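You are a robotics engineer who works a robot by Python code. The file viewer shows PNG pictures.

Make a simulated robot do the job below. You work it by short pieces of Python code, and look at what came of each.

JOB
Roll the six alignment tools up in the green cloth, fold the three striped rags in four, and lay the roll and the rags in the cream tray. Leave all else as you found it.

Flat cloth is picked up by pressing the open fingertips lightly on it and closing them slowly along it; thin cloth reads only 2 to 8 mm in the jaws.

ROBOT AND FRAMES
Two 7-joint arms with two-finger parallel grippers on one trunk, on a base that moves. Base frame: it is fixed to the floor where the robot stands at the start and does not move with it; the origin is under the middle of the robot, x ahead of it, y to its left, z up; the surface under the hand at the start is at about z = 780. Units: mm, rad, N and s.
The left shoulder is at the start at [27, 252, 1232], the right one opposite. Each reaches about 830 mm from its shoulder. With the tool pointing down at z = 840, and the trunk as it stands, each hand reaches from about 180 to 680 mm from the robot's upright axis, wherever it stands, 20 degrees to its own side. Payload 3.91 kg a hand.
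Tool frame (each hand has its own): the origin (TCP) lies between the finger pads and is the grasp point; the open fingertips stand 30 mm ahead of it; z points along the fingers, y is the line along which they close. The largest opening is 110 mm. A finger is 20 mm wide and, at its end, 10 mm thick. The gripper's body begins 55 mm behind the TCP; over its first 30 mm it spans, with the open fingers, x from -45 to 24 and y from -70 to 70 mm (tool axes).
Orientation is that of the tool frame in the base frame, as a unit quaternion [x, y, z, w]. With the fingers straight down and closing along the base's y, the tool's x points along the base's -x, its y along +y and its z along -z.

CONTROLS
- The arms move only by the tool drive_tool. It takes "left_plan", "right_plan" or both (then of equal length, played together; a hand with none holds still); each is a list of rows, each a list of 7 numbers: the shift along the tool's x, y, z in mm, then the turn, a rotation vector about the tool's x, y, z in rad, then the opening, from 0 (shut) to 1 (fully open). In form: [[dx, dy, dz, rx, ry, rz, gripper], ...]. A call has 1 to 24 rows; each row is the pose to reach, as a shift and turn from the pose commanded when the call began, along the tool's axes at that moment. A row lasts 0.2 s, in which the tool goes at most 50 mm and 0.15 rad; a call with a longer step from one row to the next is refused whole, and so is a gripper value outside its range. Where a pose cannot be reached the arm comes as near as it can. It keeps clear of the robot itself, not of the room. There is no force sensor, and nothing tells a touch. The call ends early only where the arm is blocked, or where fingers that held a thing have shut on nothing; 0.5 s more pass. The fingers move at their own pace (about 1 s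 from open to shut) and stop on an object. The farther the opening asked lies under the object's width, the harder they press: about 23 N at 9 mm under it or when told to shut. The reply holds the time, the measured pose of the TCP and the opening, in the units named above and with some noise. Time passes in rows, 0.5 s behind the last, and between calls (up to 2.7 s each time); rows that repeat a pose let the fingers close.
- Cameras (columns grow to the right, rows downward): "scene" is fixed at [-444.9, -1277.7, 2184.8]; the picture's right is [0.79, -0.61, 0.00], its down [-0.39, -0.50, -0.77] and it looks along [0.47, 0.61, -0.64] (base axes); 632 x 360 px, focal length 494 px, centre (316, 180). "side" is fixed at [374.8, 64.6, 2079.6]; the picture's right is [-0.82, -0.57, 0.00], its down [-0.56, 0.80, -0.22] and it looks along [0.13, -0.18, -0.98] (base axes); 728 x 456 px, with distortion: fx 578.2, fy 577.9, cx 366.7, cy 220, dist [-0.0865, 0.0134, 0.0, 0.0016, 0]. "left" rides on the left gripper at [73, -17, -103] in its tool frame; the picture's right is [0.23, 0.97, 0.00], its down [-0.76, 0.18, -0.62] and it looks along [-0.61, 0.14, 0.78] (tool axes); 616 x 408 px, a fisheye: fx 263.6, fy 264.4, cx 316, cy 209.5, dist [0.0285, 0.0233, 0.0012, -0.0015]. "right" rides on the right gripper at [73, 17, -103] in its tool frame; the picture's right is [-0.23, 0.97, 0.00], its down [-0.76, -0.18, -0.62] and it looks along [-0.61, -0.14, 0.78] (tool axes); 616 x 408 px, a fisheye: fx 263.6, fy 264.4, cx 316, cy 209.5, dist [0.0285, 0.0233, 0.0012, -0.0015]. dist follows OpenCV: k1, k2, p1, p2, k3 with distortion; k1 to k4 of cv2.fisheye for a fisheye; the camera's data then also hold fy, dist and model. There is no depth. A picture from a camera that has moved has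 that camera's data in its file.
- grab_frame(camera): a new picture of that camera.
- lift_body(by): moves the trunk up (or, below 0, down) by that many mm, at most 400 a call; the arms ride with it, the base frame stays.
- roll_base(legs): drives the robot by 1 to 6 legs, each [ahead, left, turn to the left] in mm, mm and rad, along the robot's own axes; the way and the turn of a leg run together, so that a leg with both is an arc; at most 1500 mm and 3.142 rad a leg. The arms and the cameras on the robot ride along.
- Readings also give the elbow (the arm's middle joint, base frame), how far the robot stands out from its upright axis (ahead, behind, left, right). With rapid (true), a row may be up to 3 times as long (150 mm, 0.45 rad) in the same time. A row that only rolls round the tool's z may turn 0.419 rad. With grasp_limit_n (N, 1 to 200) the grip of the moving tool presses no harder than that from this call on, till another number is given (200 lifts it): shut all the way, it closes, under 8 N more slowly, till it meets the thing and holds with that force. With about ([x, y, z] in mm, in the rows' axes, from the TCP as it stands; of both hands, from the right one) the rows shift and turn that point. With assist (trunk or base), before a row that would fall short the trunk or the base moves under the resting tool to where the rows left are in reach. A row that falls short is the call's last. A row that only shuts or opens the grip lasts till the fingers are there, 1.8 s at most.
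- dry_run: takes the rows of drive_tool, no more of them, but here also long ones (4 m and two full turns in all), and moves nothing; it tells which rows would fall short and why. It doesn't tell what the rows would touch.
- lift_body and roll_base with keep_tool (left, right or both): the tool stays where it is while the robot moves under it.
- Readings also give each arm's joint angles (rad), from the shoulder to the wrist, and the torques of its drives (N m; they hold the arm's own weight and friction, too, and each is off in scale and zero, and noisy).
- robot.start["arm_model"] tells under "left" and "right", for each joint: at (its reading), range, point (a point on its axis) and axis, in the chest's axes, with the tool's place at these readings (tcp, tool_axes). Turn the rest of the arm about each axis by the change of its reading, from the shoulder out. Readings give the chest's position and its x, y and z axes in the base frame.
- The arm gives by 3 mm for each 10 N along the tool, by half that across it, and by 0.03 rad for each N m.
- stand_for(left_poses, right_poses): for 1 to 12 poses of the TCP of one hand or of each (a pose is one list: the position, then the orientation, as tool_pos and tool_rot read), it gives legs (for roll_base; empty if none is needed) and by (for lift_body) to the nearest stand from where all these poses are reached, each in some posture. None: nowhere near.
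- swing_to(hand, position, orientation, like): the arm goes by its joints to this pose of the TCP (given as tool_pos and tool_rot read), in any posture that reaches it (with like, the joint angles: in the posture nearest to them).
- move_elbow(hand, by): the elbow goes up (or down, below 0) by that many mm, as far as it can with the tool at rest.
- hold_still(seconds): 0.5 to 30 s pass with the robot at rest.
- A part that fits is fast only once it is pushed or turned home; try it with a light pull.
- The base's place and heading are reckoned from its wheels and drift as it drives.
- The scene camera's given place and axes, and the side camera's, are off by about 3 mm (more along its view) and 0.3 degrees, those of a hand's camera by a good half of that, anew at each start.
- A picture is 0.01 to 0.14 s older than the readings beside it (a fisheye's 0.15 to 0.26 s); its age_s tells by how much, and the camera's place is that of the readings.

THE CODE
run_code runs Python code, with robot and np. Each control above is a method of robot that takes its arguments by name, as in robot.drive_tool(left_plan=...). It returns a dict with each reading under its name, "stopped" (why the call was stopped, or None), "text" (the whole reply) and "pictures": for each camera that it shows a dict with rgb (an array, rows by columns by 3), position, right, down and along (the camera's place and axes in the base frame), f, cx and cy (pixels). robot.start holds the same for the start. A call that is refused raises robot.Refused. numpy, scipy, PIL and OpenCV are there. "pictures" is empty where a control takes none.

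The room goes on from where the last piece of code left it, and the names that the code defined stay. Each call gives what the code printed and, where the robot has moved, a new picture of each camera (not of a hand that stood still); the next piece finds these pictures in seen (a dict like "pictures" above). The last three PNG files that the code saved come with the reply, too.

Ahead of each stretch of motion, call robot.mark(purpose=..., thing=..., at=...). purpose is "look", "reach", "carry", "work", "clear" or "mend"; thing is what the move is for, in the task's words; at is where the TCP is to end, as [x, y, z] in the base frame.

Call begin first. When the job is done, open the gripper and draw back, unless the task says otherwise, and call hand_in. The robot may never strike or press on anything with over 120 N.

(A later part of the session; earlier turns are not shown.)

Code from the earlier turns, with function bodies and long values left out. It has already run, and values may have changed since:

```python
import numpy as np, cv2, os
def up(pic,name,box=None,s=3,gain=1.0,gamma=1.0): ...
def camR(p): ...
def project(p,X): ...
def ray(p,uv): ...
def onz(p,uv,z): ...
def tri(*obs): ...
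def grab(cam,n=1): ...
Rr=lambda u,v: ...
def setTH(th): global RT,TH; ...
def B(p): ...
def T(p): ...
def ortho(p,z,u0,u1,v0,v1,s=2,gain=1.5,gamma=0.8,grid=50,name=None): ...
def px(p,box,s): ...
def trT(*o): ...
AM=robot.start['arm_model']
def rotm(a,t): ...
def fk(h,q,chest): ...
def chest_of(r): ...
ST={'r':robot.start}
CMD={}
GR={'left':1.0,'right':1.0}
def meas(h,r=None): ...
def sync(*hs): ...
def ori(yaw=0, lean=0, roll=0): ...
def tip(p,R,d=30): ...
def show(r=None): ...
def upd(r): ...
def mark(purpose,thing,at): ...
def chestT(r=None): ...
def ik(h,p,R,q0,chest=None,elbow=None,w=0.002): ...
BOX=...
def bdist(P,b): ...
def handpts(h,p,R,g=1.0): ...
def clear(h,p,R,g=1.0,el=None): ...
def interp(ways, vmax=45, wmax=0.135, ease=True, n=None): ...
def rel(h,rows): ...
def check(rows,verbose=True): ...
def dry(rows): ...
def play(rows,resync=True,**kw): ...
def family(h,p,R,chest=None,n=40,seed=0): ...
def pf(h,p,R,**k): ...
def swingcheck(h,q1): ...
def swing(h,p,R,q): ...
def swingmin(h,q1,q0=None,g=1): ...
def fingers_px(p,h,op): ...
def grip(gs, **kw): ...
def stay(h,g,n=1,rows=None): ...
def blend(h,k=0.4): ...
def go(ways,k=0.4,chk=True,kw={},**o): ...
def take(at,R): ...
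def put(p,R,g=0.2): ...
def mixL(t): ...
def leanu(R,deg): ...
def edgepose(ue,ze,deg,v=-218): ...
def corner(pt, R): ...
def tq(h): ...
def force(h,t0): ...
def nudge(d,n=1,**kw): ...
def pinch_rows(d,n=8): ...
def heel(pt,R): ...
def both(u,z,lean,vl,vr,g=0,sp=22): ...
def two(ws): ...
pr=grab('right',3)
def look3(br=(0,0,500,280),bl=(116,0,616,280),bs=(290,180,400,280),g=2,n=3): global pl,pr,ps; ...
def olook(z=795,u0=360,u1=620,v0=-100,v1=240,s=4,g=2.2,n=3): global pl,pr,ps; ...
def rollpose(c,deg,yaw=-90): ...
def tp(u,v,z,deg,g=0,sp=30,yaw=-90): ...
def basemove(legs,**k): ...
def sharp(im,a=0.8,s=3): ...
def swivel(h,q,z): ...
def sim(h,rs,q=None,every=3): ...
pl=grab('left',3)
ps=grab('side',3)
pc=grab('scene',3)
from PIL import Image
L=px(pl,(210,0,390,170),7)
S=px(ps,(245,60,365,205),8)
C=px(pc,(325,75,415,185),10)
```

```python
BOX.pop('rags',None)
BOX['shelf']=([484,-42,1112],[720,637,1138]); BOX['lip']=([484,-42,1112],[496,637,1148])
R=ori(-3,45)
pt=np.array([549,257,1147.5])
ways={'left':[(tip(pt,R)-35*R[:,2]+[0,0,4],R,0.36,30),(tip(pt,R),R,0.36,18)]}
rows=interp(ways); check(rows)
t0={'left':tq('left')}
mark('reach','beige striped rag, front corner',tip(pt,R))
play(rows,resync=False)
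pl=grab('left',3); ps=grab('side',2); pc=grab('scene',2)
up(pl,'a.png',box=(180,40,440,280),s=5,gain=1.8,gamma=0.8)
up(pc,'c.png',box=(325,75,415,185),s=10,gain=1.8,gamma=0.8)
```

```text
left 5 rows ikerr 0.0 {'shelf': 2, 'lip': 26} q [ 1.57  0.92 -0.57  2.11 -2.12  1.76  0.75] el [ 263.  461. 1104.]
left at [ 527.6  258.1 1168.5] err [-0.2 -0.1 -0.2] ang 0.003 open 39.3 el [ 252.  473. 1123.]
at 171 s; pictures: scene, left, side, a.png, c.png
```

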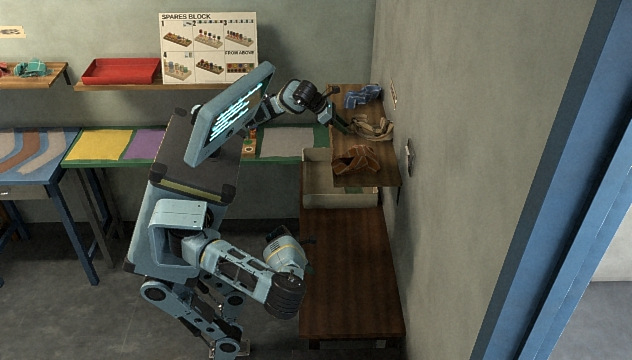

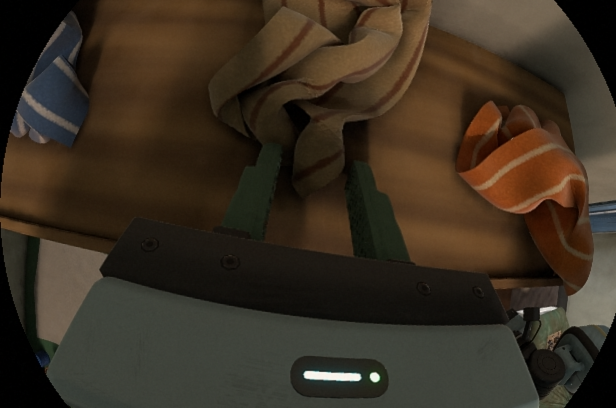

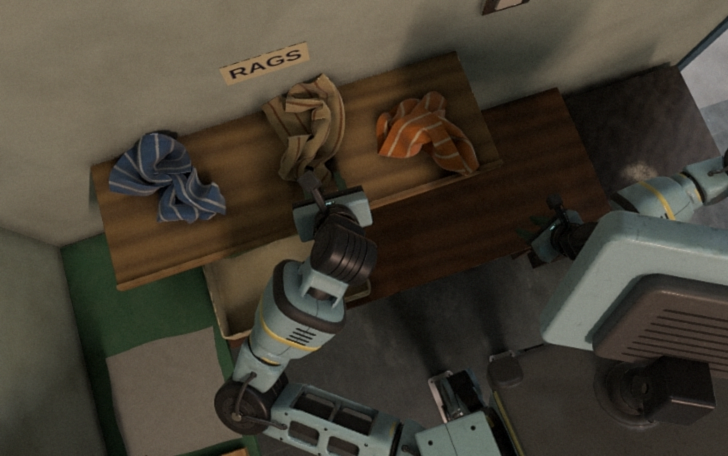

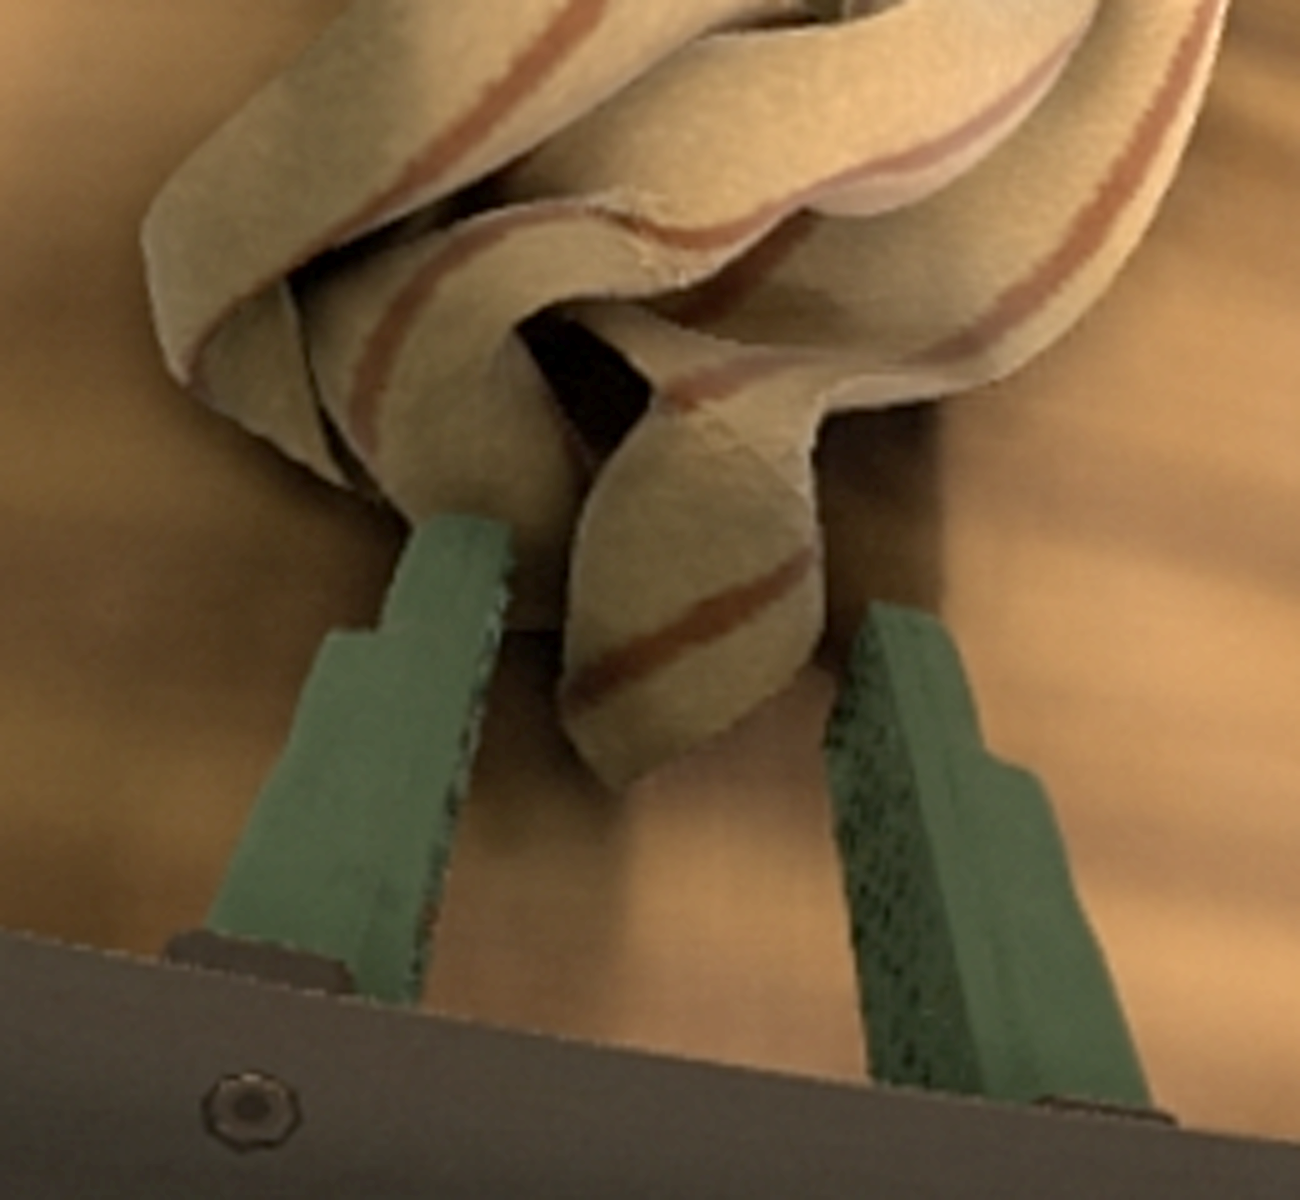

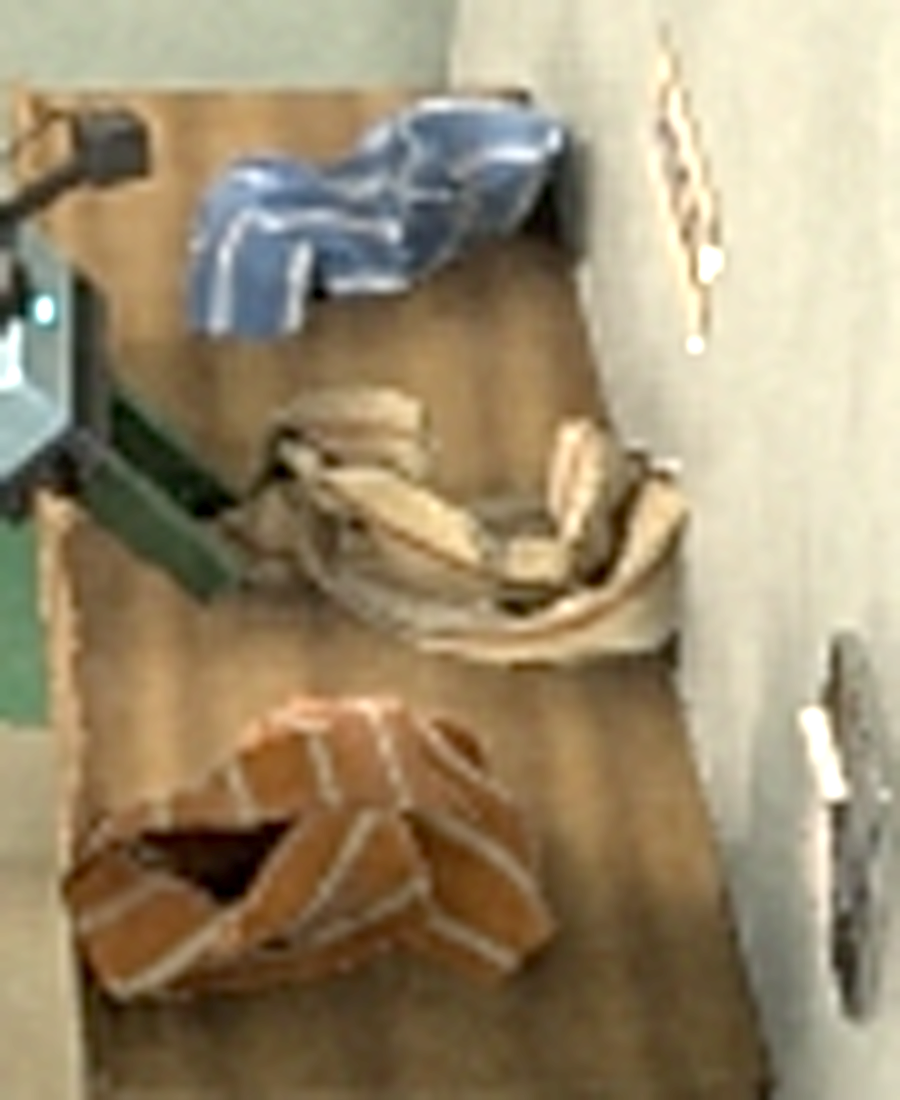

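```python
mark('work','pinch corner of beige striped rag',CMD['left'][0]+[3,0,0])
play(pinch_rows({'left':[3,0,0]},4),resync=False,grasp_limit_n=200)
pl=grab('left',3)
up(pl,'a.png',box=(180,40,440,280),s=5,gain=1.8,gamma=0.8)
def wl(u,v,z,yaw,lean,g=0,sp=45,roll=0):
    R=ori(yaw,lean,roll); return (tip([u,v,z],R),R,g,sp)
ways={'left':[wl(515,260,1230,-5,48,sp=30),wl(400,262,1385,-15,58),wl(400,130,1300,-30,55),wl(450,-110,1150,-45,50)]}
rows=interp(ways); sim('left',rows['left'],every=2); dry(rows)
```

```text
left at [ 530.6  258.  1169.2] err [-0.2 -0.1  0.5] ang 0.002 open 2.8 el [ 255.  472. 1123.]
   0 [ 527.  259. 1181.] [ 1.67  0.98 -0.68  2.1  -2.06  1.7   0.79] [ 256.  471. 1128.] 0.0
   2 [ 502.  261. 1234.] [ 1.79  0.98 -0.62  2.11 -1.96  1.79  0.77] [ 259.  472. 1152.] 0.0
   4 [ 456.  264. 1303.] [ 1.94  0.98 -0.54  2.12 -1.82  1.9   0.77] [ 257.  473. 1185.] 0.0
   6 [ 396.  268. 1376.] [ 2.15  0.96 -0.47  2.08 -1.67  1.99  0.76] [ 251.  472. 1228.] 0.0
   8 [ 376.  259. 1395.] [ 2.2   0.97 -0.44  2.06 -1.57  1.95  0.72] [ 246.  473. 1236.] 0.0
   10 [ 377.  184. 1345.] [ 2.1   0.88 -0.47  2.22 -1.55  1.85  0.83] [ 275.  454. 1219.] 0.0
   12 [ 381.  108. 1295.] [ 2.03  0.74 -0.58  2.33 -1.64  1.77  0.93] [ 313.  418. 1205.] 0.0
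   14 [ 394.   35. 1249.] [ 1.97  0.58 -0.74  2.34 -1.81  1.7   0.96] [ 347.  370. 1185.] 0.0
   16 [ 415.  -39. 1203.] [ 1.91  0.41 -0.92  2.26 -2.    1.62  0.94] [ 371.  318. 1162.] 0.0
   18 [ 434.  -94. 1169.] [ 1.87  0.29 -1.04  2.14 -2.13  1.55  0.9 ] [ 382.  276. 1146.] 0.0
  min {'shelf': 14, 'lip': 36}
every row is in reach
at 177 s; pictures: scene, left, side, a.png
```

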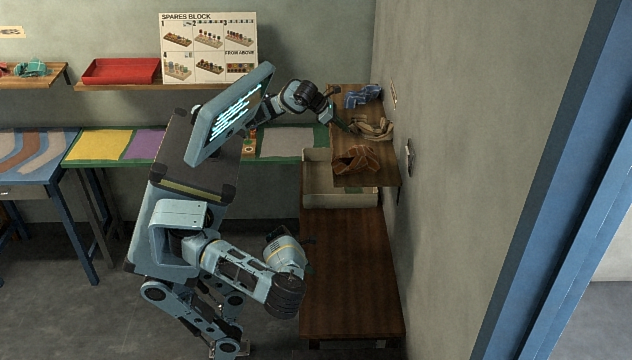

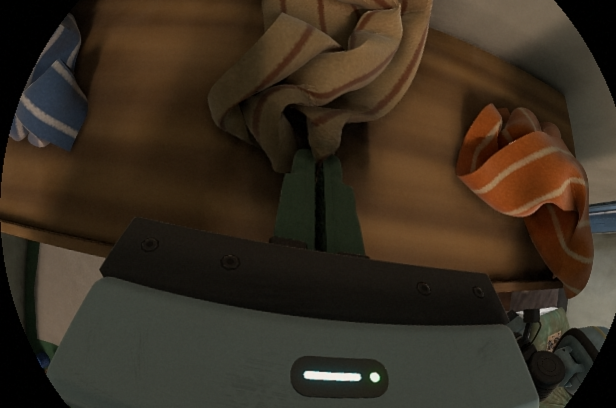

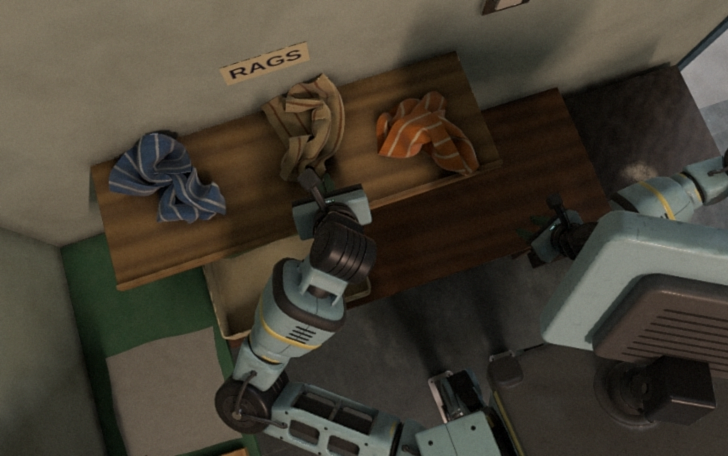

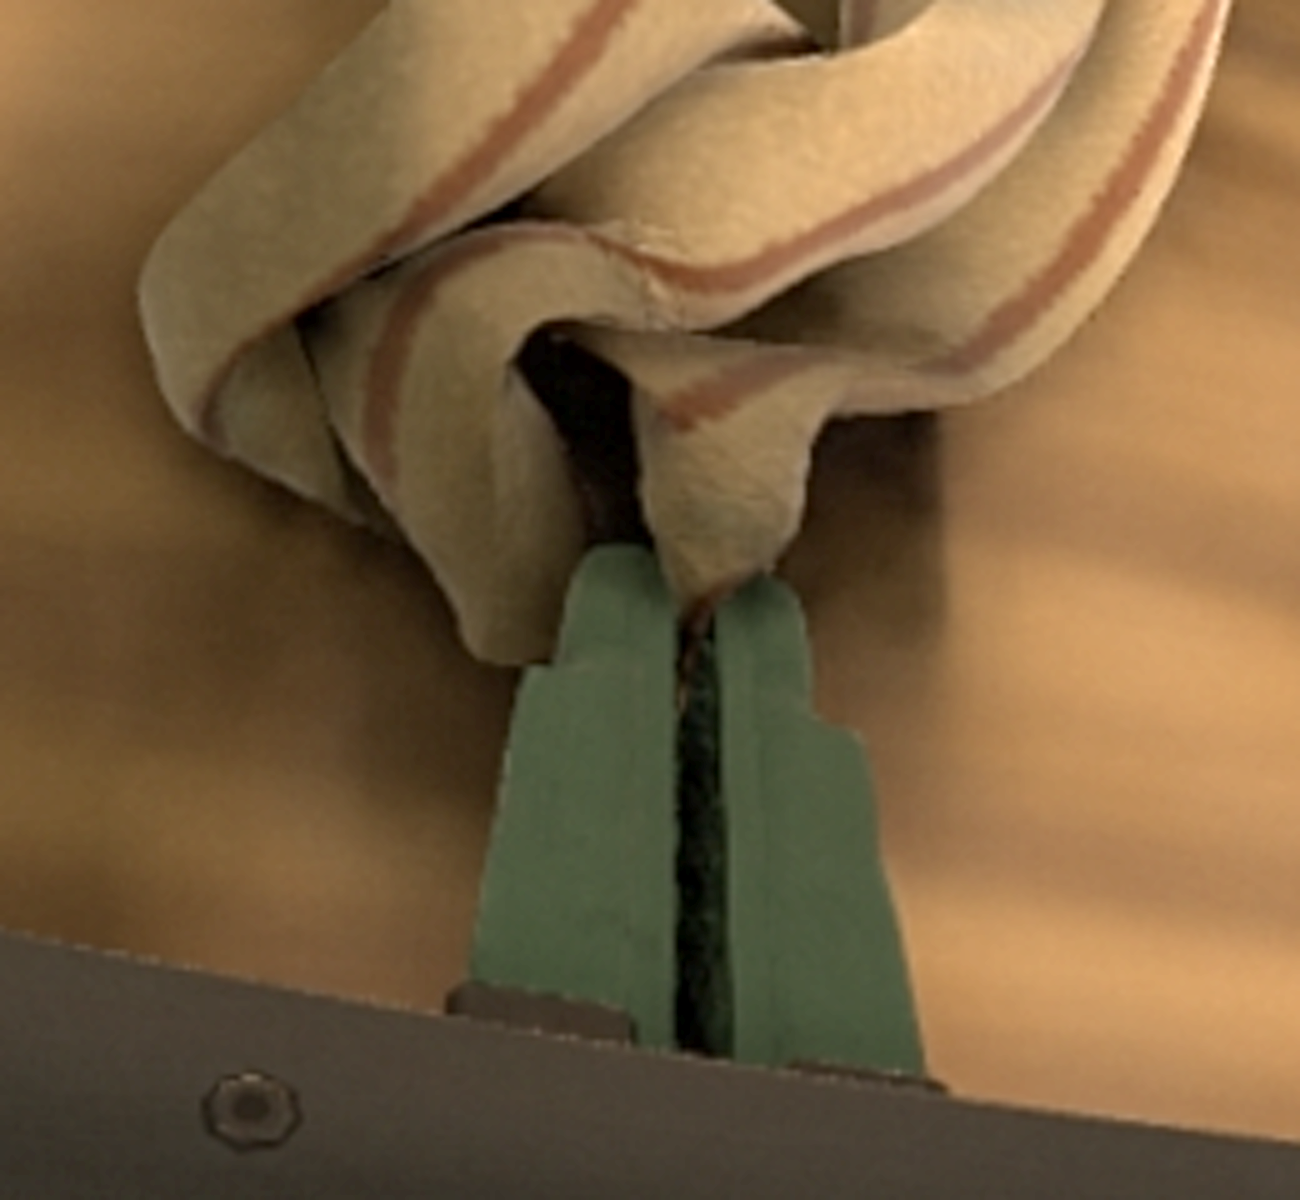

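```python
def wl(u,v,z,yaw,lean,g=0,sp=45,roll=0):
    R=ori(yaw,lean,roll); return (tip([u,v,z],R),R,g,sp)
Lw=[wl(515,260,1230,-5,52,sp=30),wl(400,262,1380,-15,62),wl(400,130,1300,-30,55),wl(440,-100,1160,-45,50)]
Rw=[wl(405,-170,860,28,34,0.3),wl(410,-220,900,45,55,0.4),wl(415,-250,935,60,70,0.45),wl(420,-270,960,70,80,0.45)]
rows=interp({'left':Lw,'right':Rw}); qL=sim('left',rows['left'],every=4); qR=sim('right',rows['right'],every=3); dry(rows)
# later poses for the right hand
for name,w in [('grasp',wl(440,-130,940,80,80)),('camin',tp(400,-260,950,40,yaw=90)),('camout',tp(400,-260,950,40,yaw=-90)),('diag',wl(400,-260,950,70,45))]:
    q,e=ik('right',w[0],w[1],qR); print(name,q.round(2),round(e,1),fk('right',q,chestT())[2][3].round())
```

```text
0 [ 527.  259. 1180.] [ 1.67  0.98 -0.67  2.11 -2.07  1.69  0.79] [ 254.  473. 1127.] 0.0
   4 [ 456.  264. 1297.] [ 1.88  1.02 -0.51  2.18 -1.87  1.81  0.78] [ 245.  482. 1175.] 0.0
   8 [ 375.  262. 1390.] [ 2.13  0.99 -0.37  2.12 -1.61  1.92  0.72] [ 243.  478. 1222.] 0.0
   12 [ 381.  114. 1300.] [ 2.02  0.73 -0.55  2.32 -1.63  1.81  0.92] [ 315.  416. 1204.] 0.0
   16 [ 408.  -30. 1212.] [ 1.91  0.41 -0.87  2.27 -1.96  1.66  0.94] [ 371.  318. 1165.] 0.0
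   18 [ 424.  -84. 1179.] [ 1.87  0.3  -1.    2.18 -2.1   1.59  0.91] [ 382.  280. 1148.] 0.0
  min {'shelf': 14, 'lip': 36}
   0 [ 390. -154.  865.] [ 1.88  0.66 -1.98  2.34 -2.49  1.23  1.52] [ 331. -481. 1127.] 0.0
   3 [ 390. -182.  888.] [ 1.92  0.84 -2.02  2.44 -2.62  1.11  1.4 ] [ 295. -528. 1140.] 0.0
   6 [ 391. -218.  907.] [ 1.82  1.16 -1.97  2.49 -2.84  0.78  1.15] [ 209. -591. 1130.] 0.0
   9 [ 396. -257.  931.] [ 1.72  1.42 -1.88  2.37 -2.77  0.17  0.79] [ 128. -622. 1138.] 0.0
   12 [ 402. -279.  949.] [ 2.19  1.43 -2.38  2.22 -2.84 -0.25  0.82] [ 124. -624. 1161.] 0.0
   15 [ 407. -293.  961.] [ 2.27  1.41 -2.46  2.11 -2.84 -0.51  0.81] [ 129. -623. 1166.] 0.0
   18 [ 410. -298.  965.] [ 2.27  1.39 -2.46  2.06 -2.83 -0.6   0.81] [ 134. -622. 1167.] 0.0
  min {}
every row is in reach
grasp [ 1.93  0.99 -2.12  1.99 -2.62 -0.45  0.64] 0.0 [ 257. -562. 1140.]
camin [ 2.67  0.61 -2.55  2.49 -2.39  1.04  0.53] 45.0 [ 289. -475. 1327.]
camout [ 1.51  0.94 -1.28  2.49 -2.45  1.67  2.98] 45.2 [ 253. -550. 1076.]
diag [ 2.37  1.39 -2.22  2.3  -1.29  0.61 -0.57] 0.0 [ 139. -621. 1183.]
at 177 s; pictures: scene, side
```

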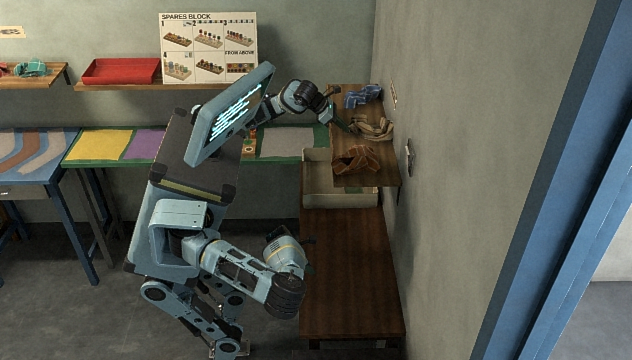

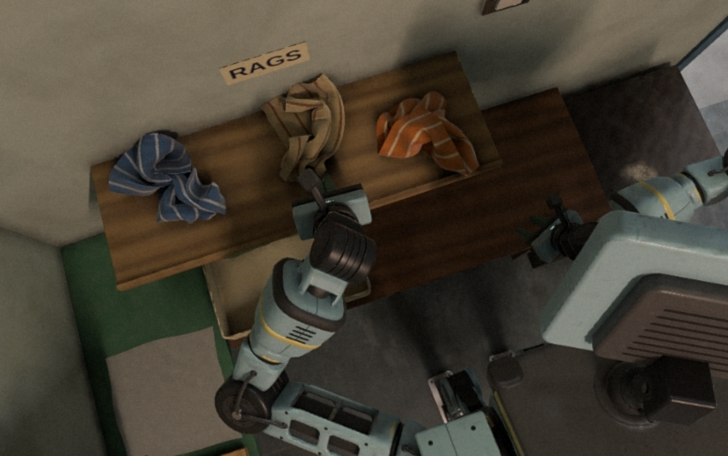

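```python
def seq(h,ws,q=None,every=3,start=None):
    sv=(CMD[h],GR[h])
    if start is not None: CMD[h]=(np.array(start[0]),start[1]); GR[h]=start[2]
    rs=interp({h:ws})[h]; CMD[h],GR[h]=sv
    return sim(h,rs,q=q,every=every),rs
Lw=[wl(515,260,1230,-5,52,sp=30),wl(400,262,1380,-15,62),wl(400,110,1290,-30,55),wl(475,-120,1150,-45,50)]
Rw=[wl(425,-175,865,30,32,0.3),wl(465,-230,900,45,45,0.4),wl(480,-265,935,58,58,0.45),wl(485,-280,960,68,68,0.45)]
rows=interp({'left':Lw,'right':Rw}); qL=sim('left',rows['left'],every=6); qR=sim('right',rows['right'],every=3); dry(rows)
print('right later')
q,_=seq('right',[wl(480,-170,940,75,65),wl(420,-190,1020,55,30),wl(345,-170,920,40,15),wl(580,-170,850,40,35),wl(480,-170,870,40,35),wl(390,-170,795,40,35)],qR,start=Rw[-1])
print('left later')
q,_=seq('left',[wl(420,40,1020,-45,30),wl(345,45,920,-40,15),wl(580,45,850,-40,35),wl(480,45,870,-40,35),wl(390,45,795,-40,35)],qL,start=Lw[-1])
```

```text
0 [ 527.  259. 1181.] [ 1.67  0.98 -0.67  2.11 -2.07  1.69  0.79] [ 254.  473. 1127.] 0.0
   6 [ 391.  268. 1376.] [ 2.1   1.   -0.41  2.14 -1.69  1.92  0.76] [ 242.  480. 1217.] 0.0
   12 [ 381.   96. 1291.] [ 2.03  0.68 -0.59  2.34 -1.68  1.81  0.97] [ 324.  403. 1205.] 0.0
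   18 [ 459. -104. 1169.] [ 1.86  0.27 -1.04  2.05 -2.15  1.51  0.83] [ 384.  268. 1142.] 0.0
  min {'shelf': 15, 'lip': 34}
   0 [ 393. -155.  867.] [ 1.89  0.67 -1.98  2.33 -2.48  1.21  1.49] [ 330. -483. 1130.] 0.0
   3 [ 416. -190.  895.] [ 1.99  0.86 -2.02  2.36 -2.46  1.    1.24] [ 291. -533. 1156.] 0.0
   6 [ 442. -230.  913.] [ 2.07  1.07 -2.08  2.31 -2.44  0.67  0.93] [ 237. -578. 1168.] 0.0
   9 [ 460. -269.  937.] [ 2.36  1.18 -2.41  2.2  -2.12  0.21  0.41] [ 197. -598. 1200.] 0.0
   12 [ 468. -290.  954.] [ 2.    1.33 -1.97  2.08 -0.95  0.3  -0.92] [ 160. -614. 1157.] 0.0
   15 [ 473. -302.  966.] [ 1.8   1.35 -1.75  1.99 -0.55  0.45 -1.38] [ 153. -616. 1144.] 0.0
   18 [ 475. -306.  971.] [ 1.75  1.34 -1.69  1.94 -0.42  0.54 -1.52] [ 155. -615. 1140.] 0.0
  min {}
every row is in reach
right later
   0 [ 475. -283.  966.] [ 1.75  1.29 -1.7   1.95 -0.44  0.5  -1.52] [ 169. -610. 1136.] 0.0
   3 [ 471. -197.  957.] [ 1.95  1.08 -1.92  1.99 -0.62  0.36 -1.26] [ 236. -577. 1151.] 0.0
   6 [ 441. -201. 1021.] [ 2.76  0.87 -2.55  2.25 -1.24  0.28 -0.13] [ 234. -541. 1310.] 0.0
   9 [ 385. -195. 1025.] [ 2.95  0.62 -2.54  2.41 -1.49  0.53  0.63] [ 234. -479. 1383.] 0.0
   12 [ 356. -175.  931.] [ 2.62  0.46 -2.47  2.43 -1.98  0.67  1.32] [ 315. -429. 1331.] 0.0
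   15 [ 490. -179.  889.] [ 2.42  0.49 -2.51  2.04 -2.16  0.46  1.19] [ 338. -440. 1274.] 0.0
   18 [ 547. -181.  880.] [ 2.32  0.51 -2.47  1.86 -2.25  0.35  1.16] [ 345. -445. 1245.] 0.0
   21 [ 421. -181.  875.] [ 2.21  0.73 -2.36  2.3  -2.63  0.73  1.4 ] [ 315. -504. 1206.] 0.0
   23 [ 377. -181.  820.] [ 1.89  0.8  -2.23  2.33 -2.84  0.87  1.37] [ 299. -521. 1125.] 0.0
  min {'tips': 9}
left later
   0 [ 458.  -82. 1160.] [ 1.84  0.33 -1.03  2.09 -2.11  1.52  0.81] [ 379.  288. 1136.] 0.0
   3 [ 430.   33. 1088.] [ 1.69  0.66 -0.99  2.3  -1.92  1.55  0.7 ] [ 328.  390. 1104.] 0.0
   6 [363.  50. 987.] [ 1.58  0.65 -1.16  2.42 -1.96  1.7   0.89] [ 320.  386. 1068.] 0.0
   9 [396.  51. 914.] [ 1.46  0.68 -1.28  2.29 -2.17  1.54  0.8 ] [ 301.  393. 1037.] 0.0
   12 [535.  55. 880.] [ 1.43  0.66 -1.26  1.87 -2.24  1.15  0.48] [ 301.  386. 1028.] 0.0
   15 [502.  56. 890.] [ 1.39  0.72 -1.24  2.03 -2.32  1.15  0.56] [ 285.  404. 1025.] 0.0
   18 [390.  56. 840.] [ 1.17  0.81 -1.34  2.31 -2.64  1.19  0.78] [234. 426. 990.] 0.0
   19 [377.  56. 820.] [ 1.12  0.81 -1.37  2.3  -2.72  1.17  0.8 ] [224. 427. 980.] 0.0
  min {'shelf': 11, 'lip': 11, 'tips': 9}
at 177 s; pictures: scene, side
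```

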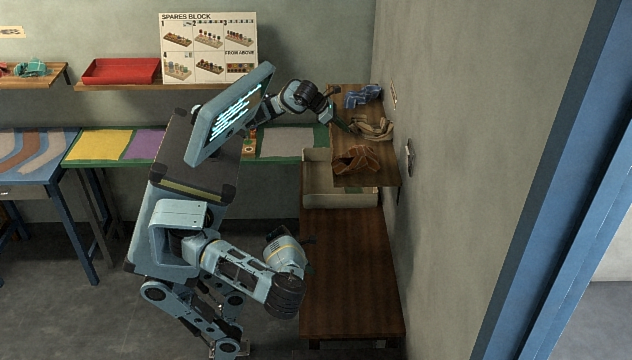

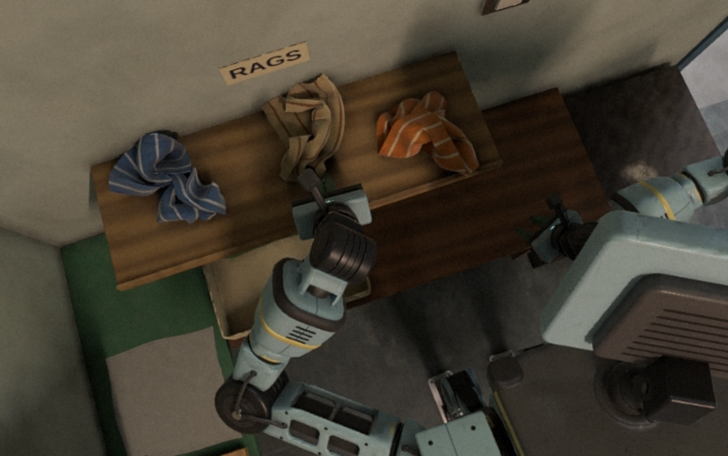

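```python
for z in (1030,970):
    q0=swivel('right',np.array(ST['r']['right_joint angles']),z); print('== elbow',fk('right',q0,chestT())[2][3].round(),q0.round(2))
    qR=sim('right',rows['right'],q=q0,every=4)
    q,_=seq('right',[wl(480,-170,940,75,65),wl(420,-190,1000,55,35),wl(345,-170,910,40,18),wl(580,-170,850,40,35),wl(480,-170,870,40,35),wl(390,-170,795,40,35)],qR,start=Rw[-1])
```

```text
== elbow [ 290. -492. 1033.] [ 1.46  0.71 -1.55  2.33 -2.54  1.44  1.24]
   0 [ 393. -155.  867.] [ 1.48  0.73 -1.55  2.33 -2.52  1.42  1.21] [ 288. -498. 1038.] 0.0
   4 [ 424. -203.  901.] [ 1.55  0.99 -1.51  2.35 -2.42  1.09  0.88] [ 243. -560. 1081.] 0.0
   8 [ 455. -257.  929.] [ 1.6   1.25 -1.54  2.24 -2.12  0.57  0.32] [ 179. -604. 1118.] 0.0
   12 [ 468. -290.  954.] [ 1.51  1.34 -1.43  2.08 -1.17  0.41 -0.75] [ 148. -615. 1125.] 0.0
   16 [ 474. -304.  969.] [ 1.35  1.34 -1.24  1.96 -0.69  0.55 -1.29] [ 144. -615. 1114.] 0.0
   18 [ 475. -306.  971.] [ 1.33  1.33 -1.21  1.94 -0.63  0.59 -1.36] [ 145. -614. 1111.] 0.0
  min {}
   0 [ 475. -283.  966.] [ 1.35  1.28 -1.24  1.95 -0.68  0.57 -1.32] [ 158. -609. 1104.] 0.0
   3 [ 471. -197.  956.] [ 1.56  1.1  -1.45  1.99 -1.01  0.49 -0.96] [ 218. -581. 1097.] 0.0
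   6 [ 436. -202. 1009.] [ 1.87  1.14 -1.53  2.28 -1.68  0.77  0.07] [ 218. -588. 1151.] 0.0
   9 [ 376. -194.  998.] [ 1.99  0.99 -1.57  2.47 -1.85  1.21  0.7 ] [ 262. -559. 1168.] 0.0
   12 [ 363. -177.  919.] [ 2.42  0.63 -2.32  2.43 -2.09  0.85  1.25] [ 319. -476. 1267.] 0.0
   15 [ 497. -180.  886.] [ 2.29  0.61 -2.34  2.02 -2.15  0.57  1.04] [ 333. -471. 1234.] 0.0
   18 [ 542. -181.  881.] [ 2.23  0.6  -2.32  1.88 -2.18  0.46  1.  ] [ 337. -469. 1219.] 0.0
   21 [ 420. -181.  874.] [ 2.12  0.79 -2.24  2.3  -2.58  0.78  1.28] [ 305. -518. 1182.] 0.0
   23 [ 377. -181.  820.] [ 1.89  0.8  -2.23  2.33 -2.84  0.87  1.37] [ 299. -521. 1125.] 0.0
  min {'tips': 9}
== elbow [ 253. -483.  972.] [ 1.17  0.67 -1.25  2.33 -2.61  1.57  1.04]
   0 [ 393. -155.  867.] [ 1.18  0.69 -1.23  2.33 -2.59  1.55  1.01] [ 252. -489.  978.] 0.0
   4 [ 424. -203.  901.] [ 1.22  0.94 -1.14  2.35 -2.42  1.23  0.72] [ 220. -551. 1026.] 0.0
   8 [ 455. -257.  929.] [ 1.22  1.21 -1.1   2.24 -2.08  0.69  0.21] [ 166. -600. 1080.] 0.0
   12 [ 468. -290.  954.] [ 1.15  1.31 -1.01  2.08 -1.29  0.5  -0.68] [ 139. -613. 1096.] 0.0
   16 [ 474. -304.  969.] [ 1.02  1.28 -0.83  1.96 -0.87  0.63 -1.15] [ 136. -611. 1084.] 0.0
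   18 [ 475. -306.  971.] [ 1.    1.27 -0.81  1.94 -0.82  0.66 -1.21] [ 136. -610. 1081.] 0.0
  min {}
   0 [ 475. -283.  966.] [ 1.03  1.22 -0.85  1.95 -0.88  0.65 -1.17] [ 148. -603. 1070.] 0.0
   3 [ 471. -197.  956.] [ 1.23  1.04 -1.04  1.99 -1.23  0.65 -0.82] [ 203. -573. 1049.] 0.0
   6 [ 436. -202. 1009.] [ 1.48  1.09 -1.08  2.28 -1.73  0.96  0.03] [ 215. -582. 1095.] 0.0
   9 [ 376. -194.  998.] [ 1.62  0.94 -1.17  2.47 -1.89  1.43  0.63] [ 261. -552. 1101.] 0.0
   12 [ 363. -177.  919.] [ 2.31  0.7  -2.2   2.43 -2.08  0.95  1.18] [ 316. -494. 1237.] 0.0
   15 [ 497. -180.  886.] [ 2.2   0.67 -2.22  2.02 -2.12  0.66  0.94] [ 327. -487. 1208.] 0.0
   18 [ 542. -181.  881.] [ 2.15  0.66 -2.2   1.88 -2.14  0.54  0.88] [ 331. -483. 1195.] 0.0
   21 [ 420. -181.  874.] [ 2.03  0.83 -2.14  2.3  -2.55  0.82  1.19] [ 297. -527. 1163.] 0.0
   23 [ 377. -181.  820.] [ 1.82  0.83 -2.16  2.33 -2.82  0.89  1.3 ] [ 291. -528. 1113.] 0.0
  min {'tips': 9}
at 177 s; pictures: none, as the robot has not moved
```

```python
Lw=[wl(515,260,1230,-5,52,sp=30),wl(400,262,1380,-15,62),wl(400,110,1290,-30,55),wl(480,-105,1150,-45,50)]
Rw=[wl(412,-160,850,25,30,0.3),wl(430,-200,880,32,35,0.4),wl(445,-235,915,38,42,0.45),wl(452,-255,950,42,47,0.45)]
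rows=interp({'left':Lw,'right':Rw}); qR=sim('right',rows['right'],every=6); check(rows)
mark('carry','beige striped rag, to hang it over the table',Lw[-1][0])
play(rows,resync=False)
def lookall(n=3,g=1.8,bc=(250,90,410,290)):
    global pr,pl,pc,ps
    pr=grab('right',n); pl=grab('left',n); pc=grab('scene',n); ps=grab('side',n)
    up(pr,'a.png',s=2.5,gain=g,gamma=0.8); up(pl,'b.png',s=2.5,gain=g,gamma=0.8); up(pc,'c.png',box=bc,s=6,gain=1.6,gamma=0.8)
lookall()
```

```text
0 [ 391. -152.  864.] [ 1.88  0.65 -1.98  2.33 -2.49  1.23  1.52] [ 332. -479. 1126.] 0.0
   6 [ 411. -196.  896.] [ 1.99  0.88 -2.02  2.39 -2.49  1.02  1.27] [ 286. -538. 1155.] 0.0
   12 [ 430. -250.  941.] [ 2.13  1.18 -2.08  2.4  -2.39  0.71  0.89] [ 204. -596. 1175.] 0.0
   18 [ 436. -270.  970.] [ 2.23  1.3  -2.1   2.38 -2.22  0.59  0.65] [ 168. -611. 1181.] 0.0
  min {}
left 19 rows ikerr 0.0 {'shelf': 14, 'lip': 31} q [ 1.84  0.3  -1.02  2.06 -2.13  1.51  0.81] el [ 381.  281. 1138.]
right 19 rows ikerr 0.0 {'tips': 53} q [ 2.23  1.3  -2.1   2.38 -2.22  0.59  0.65] el [ 168. -611. 1181.]
left at [ 464.   -88.3 1169.4] err [0.2 0.4 0.1] ang 0.004 open 2.8 el [ 378.  298. 1169.]
right at [ 436.  -269.6  971. ] err [0.3 0.1 0.5] ang 0.004 open 47.7 el [ 169. -611. 1180.]
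at 185 s; pictures: scene, right, left, side, a.png, b.png, c.png
```

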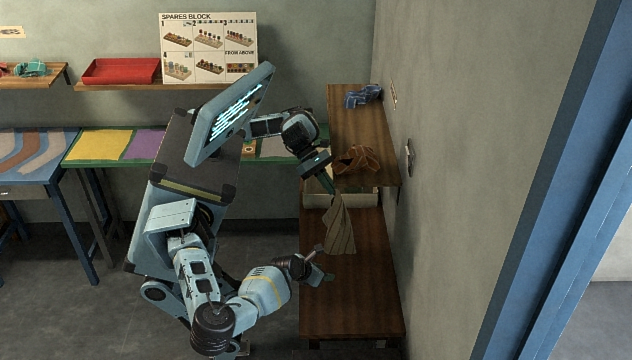

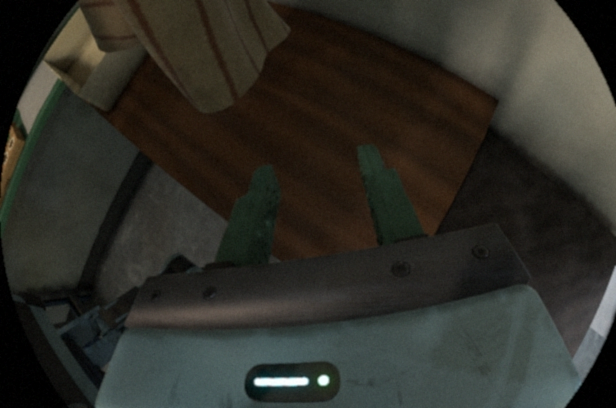

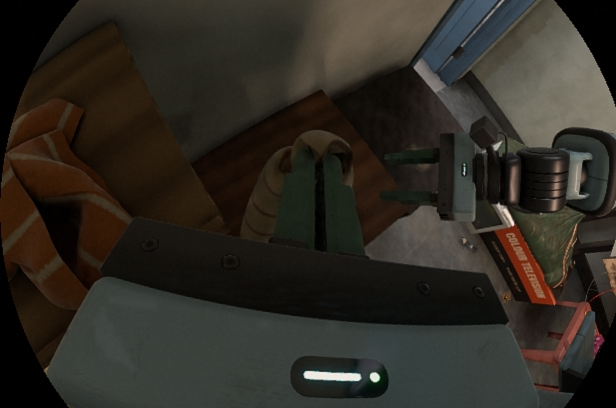

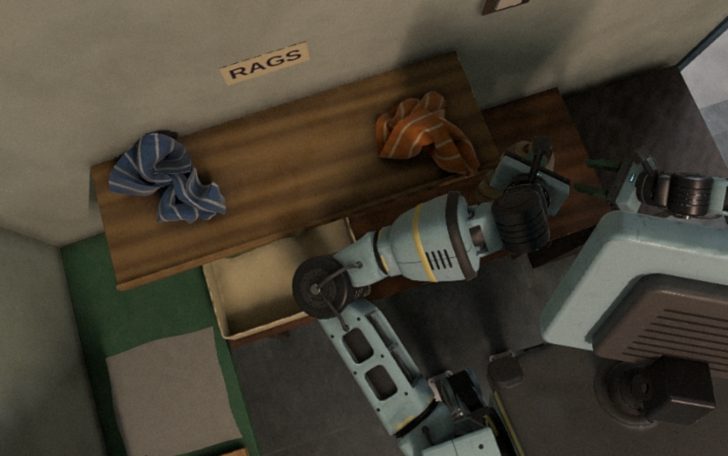

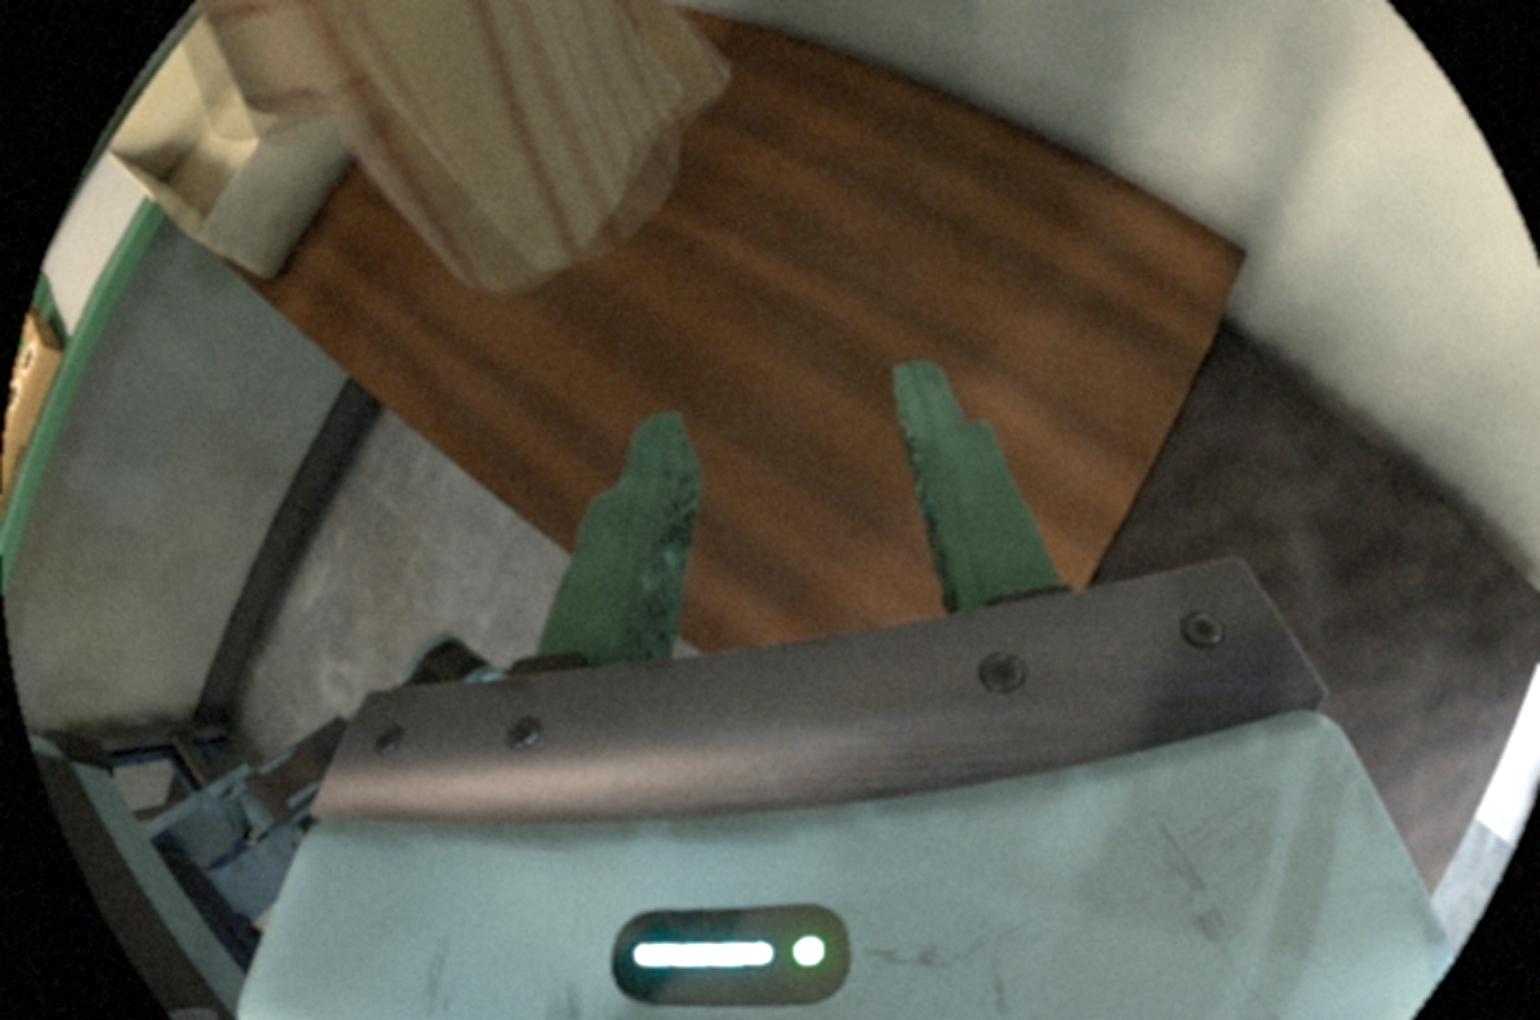

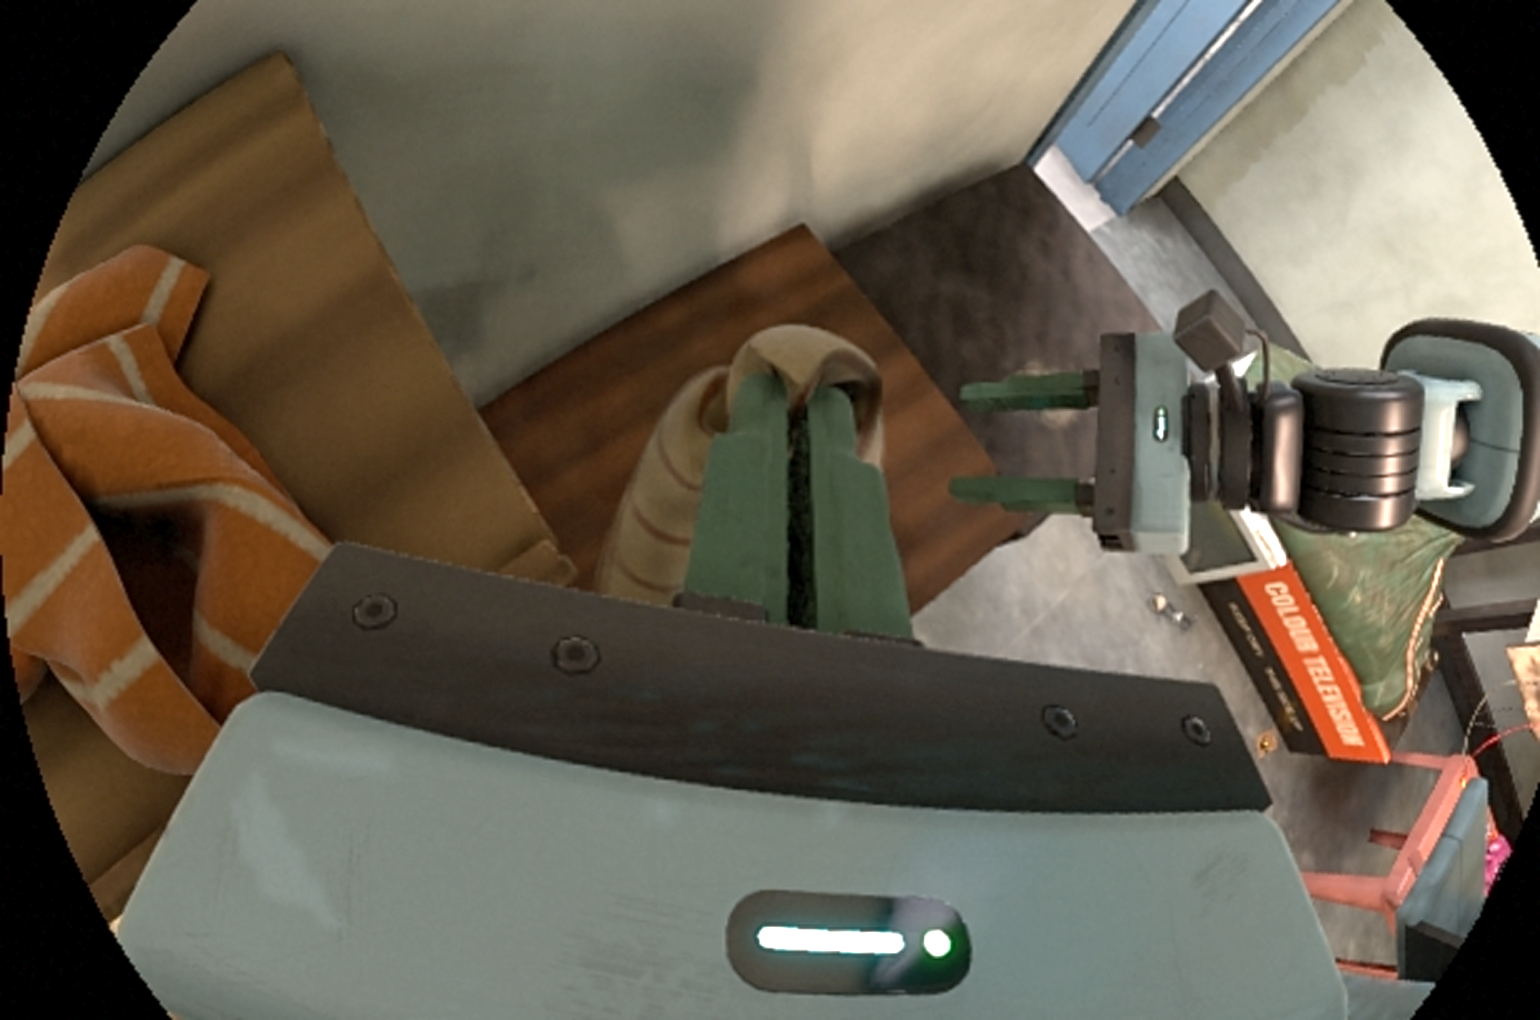

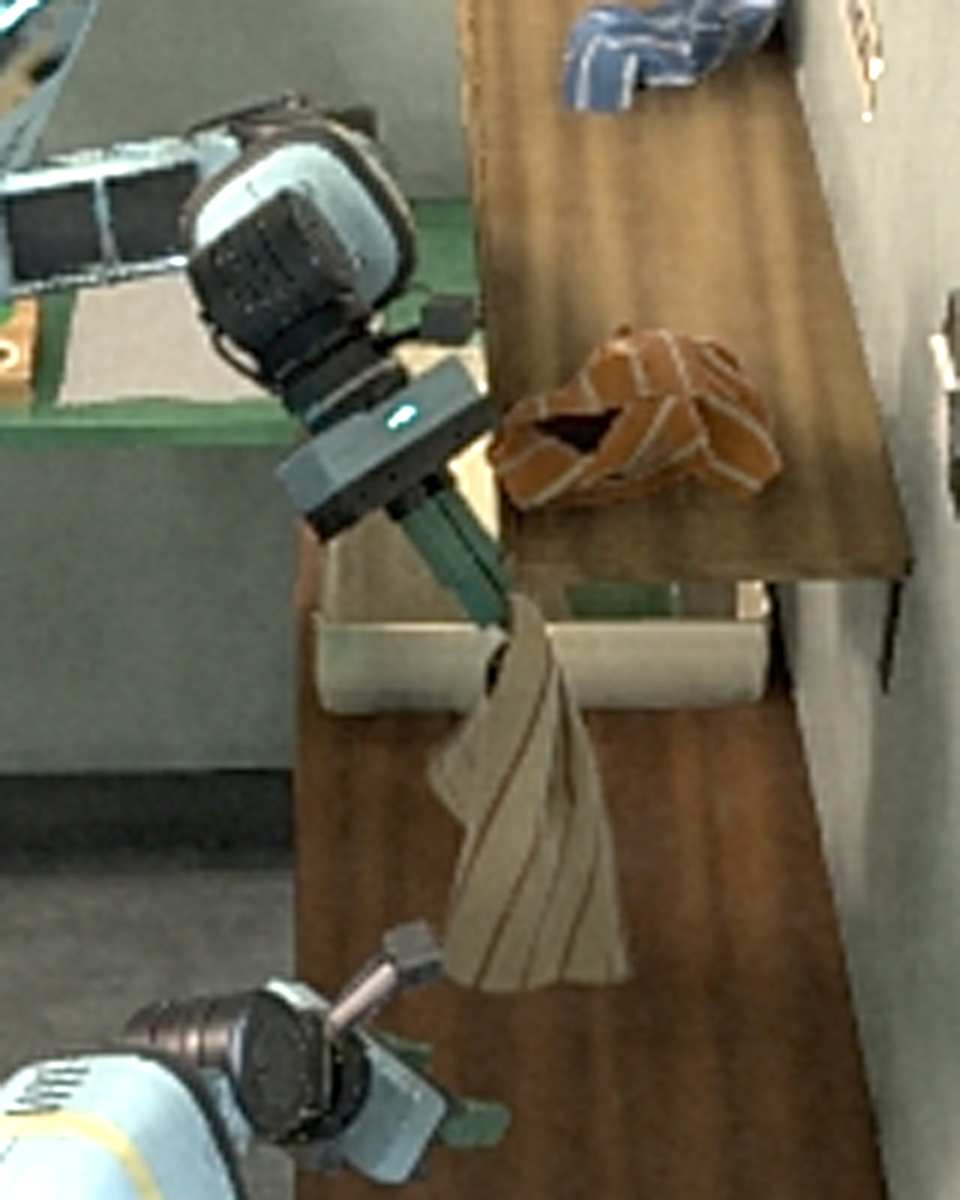

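```python
pr=grab('right',1); pc=grab('scene',1); ps=grab('side',1)
pr2=grab('right',1); print(np.abs(pr['rgb'].astype(float)-pr2['rgb'])[0:130,80:300].mean())
up(pr,'a.png',box=(40,0,340,150),s=5,gain=2.2,gamma=0.8); up(pc,'c.png',box=(305,180,375,270),s=12,gain=2,gamma=0.8); up(ps,'b.png',box=(450,110,600,240),s=7,gain=2,gamma=0.8)
```

```text
3.2833799533799533
at 186 s; pictures: a.png, c.png, b.png
```

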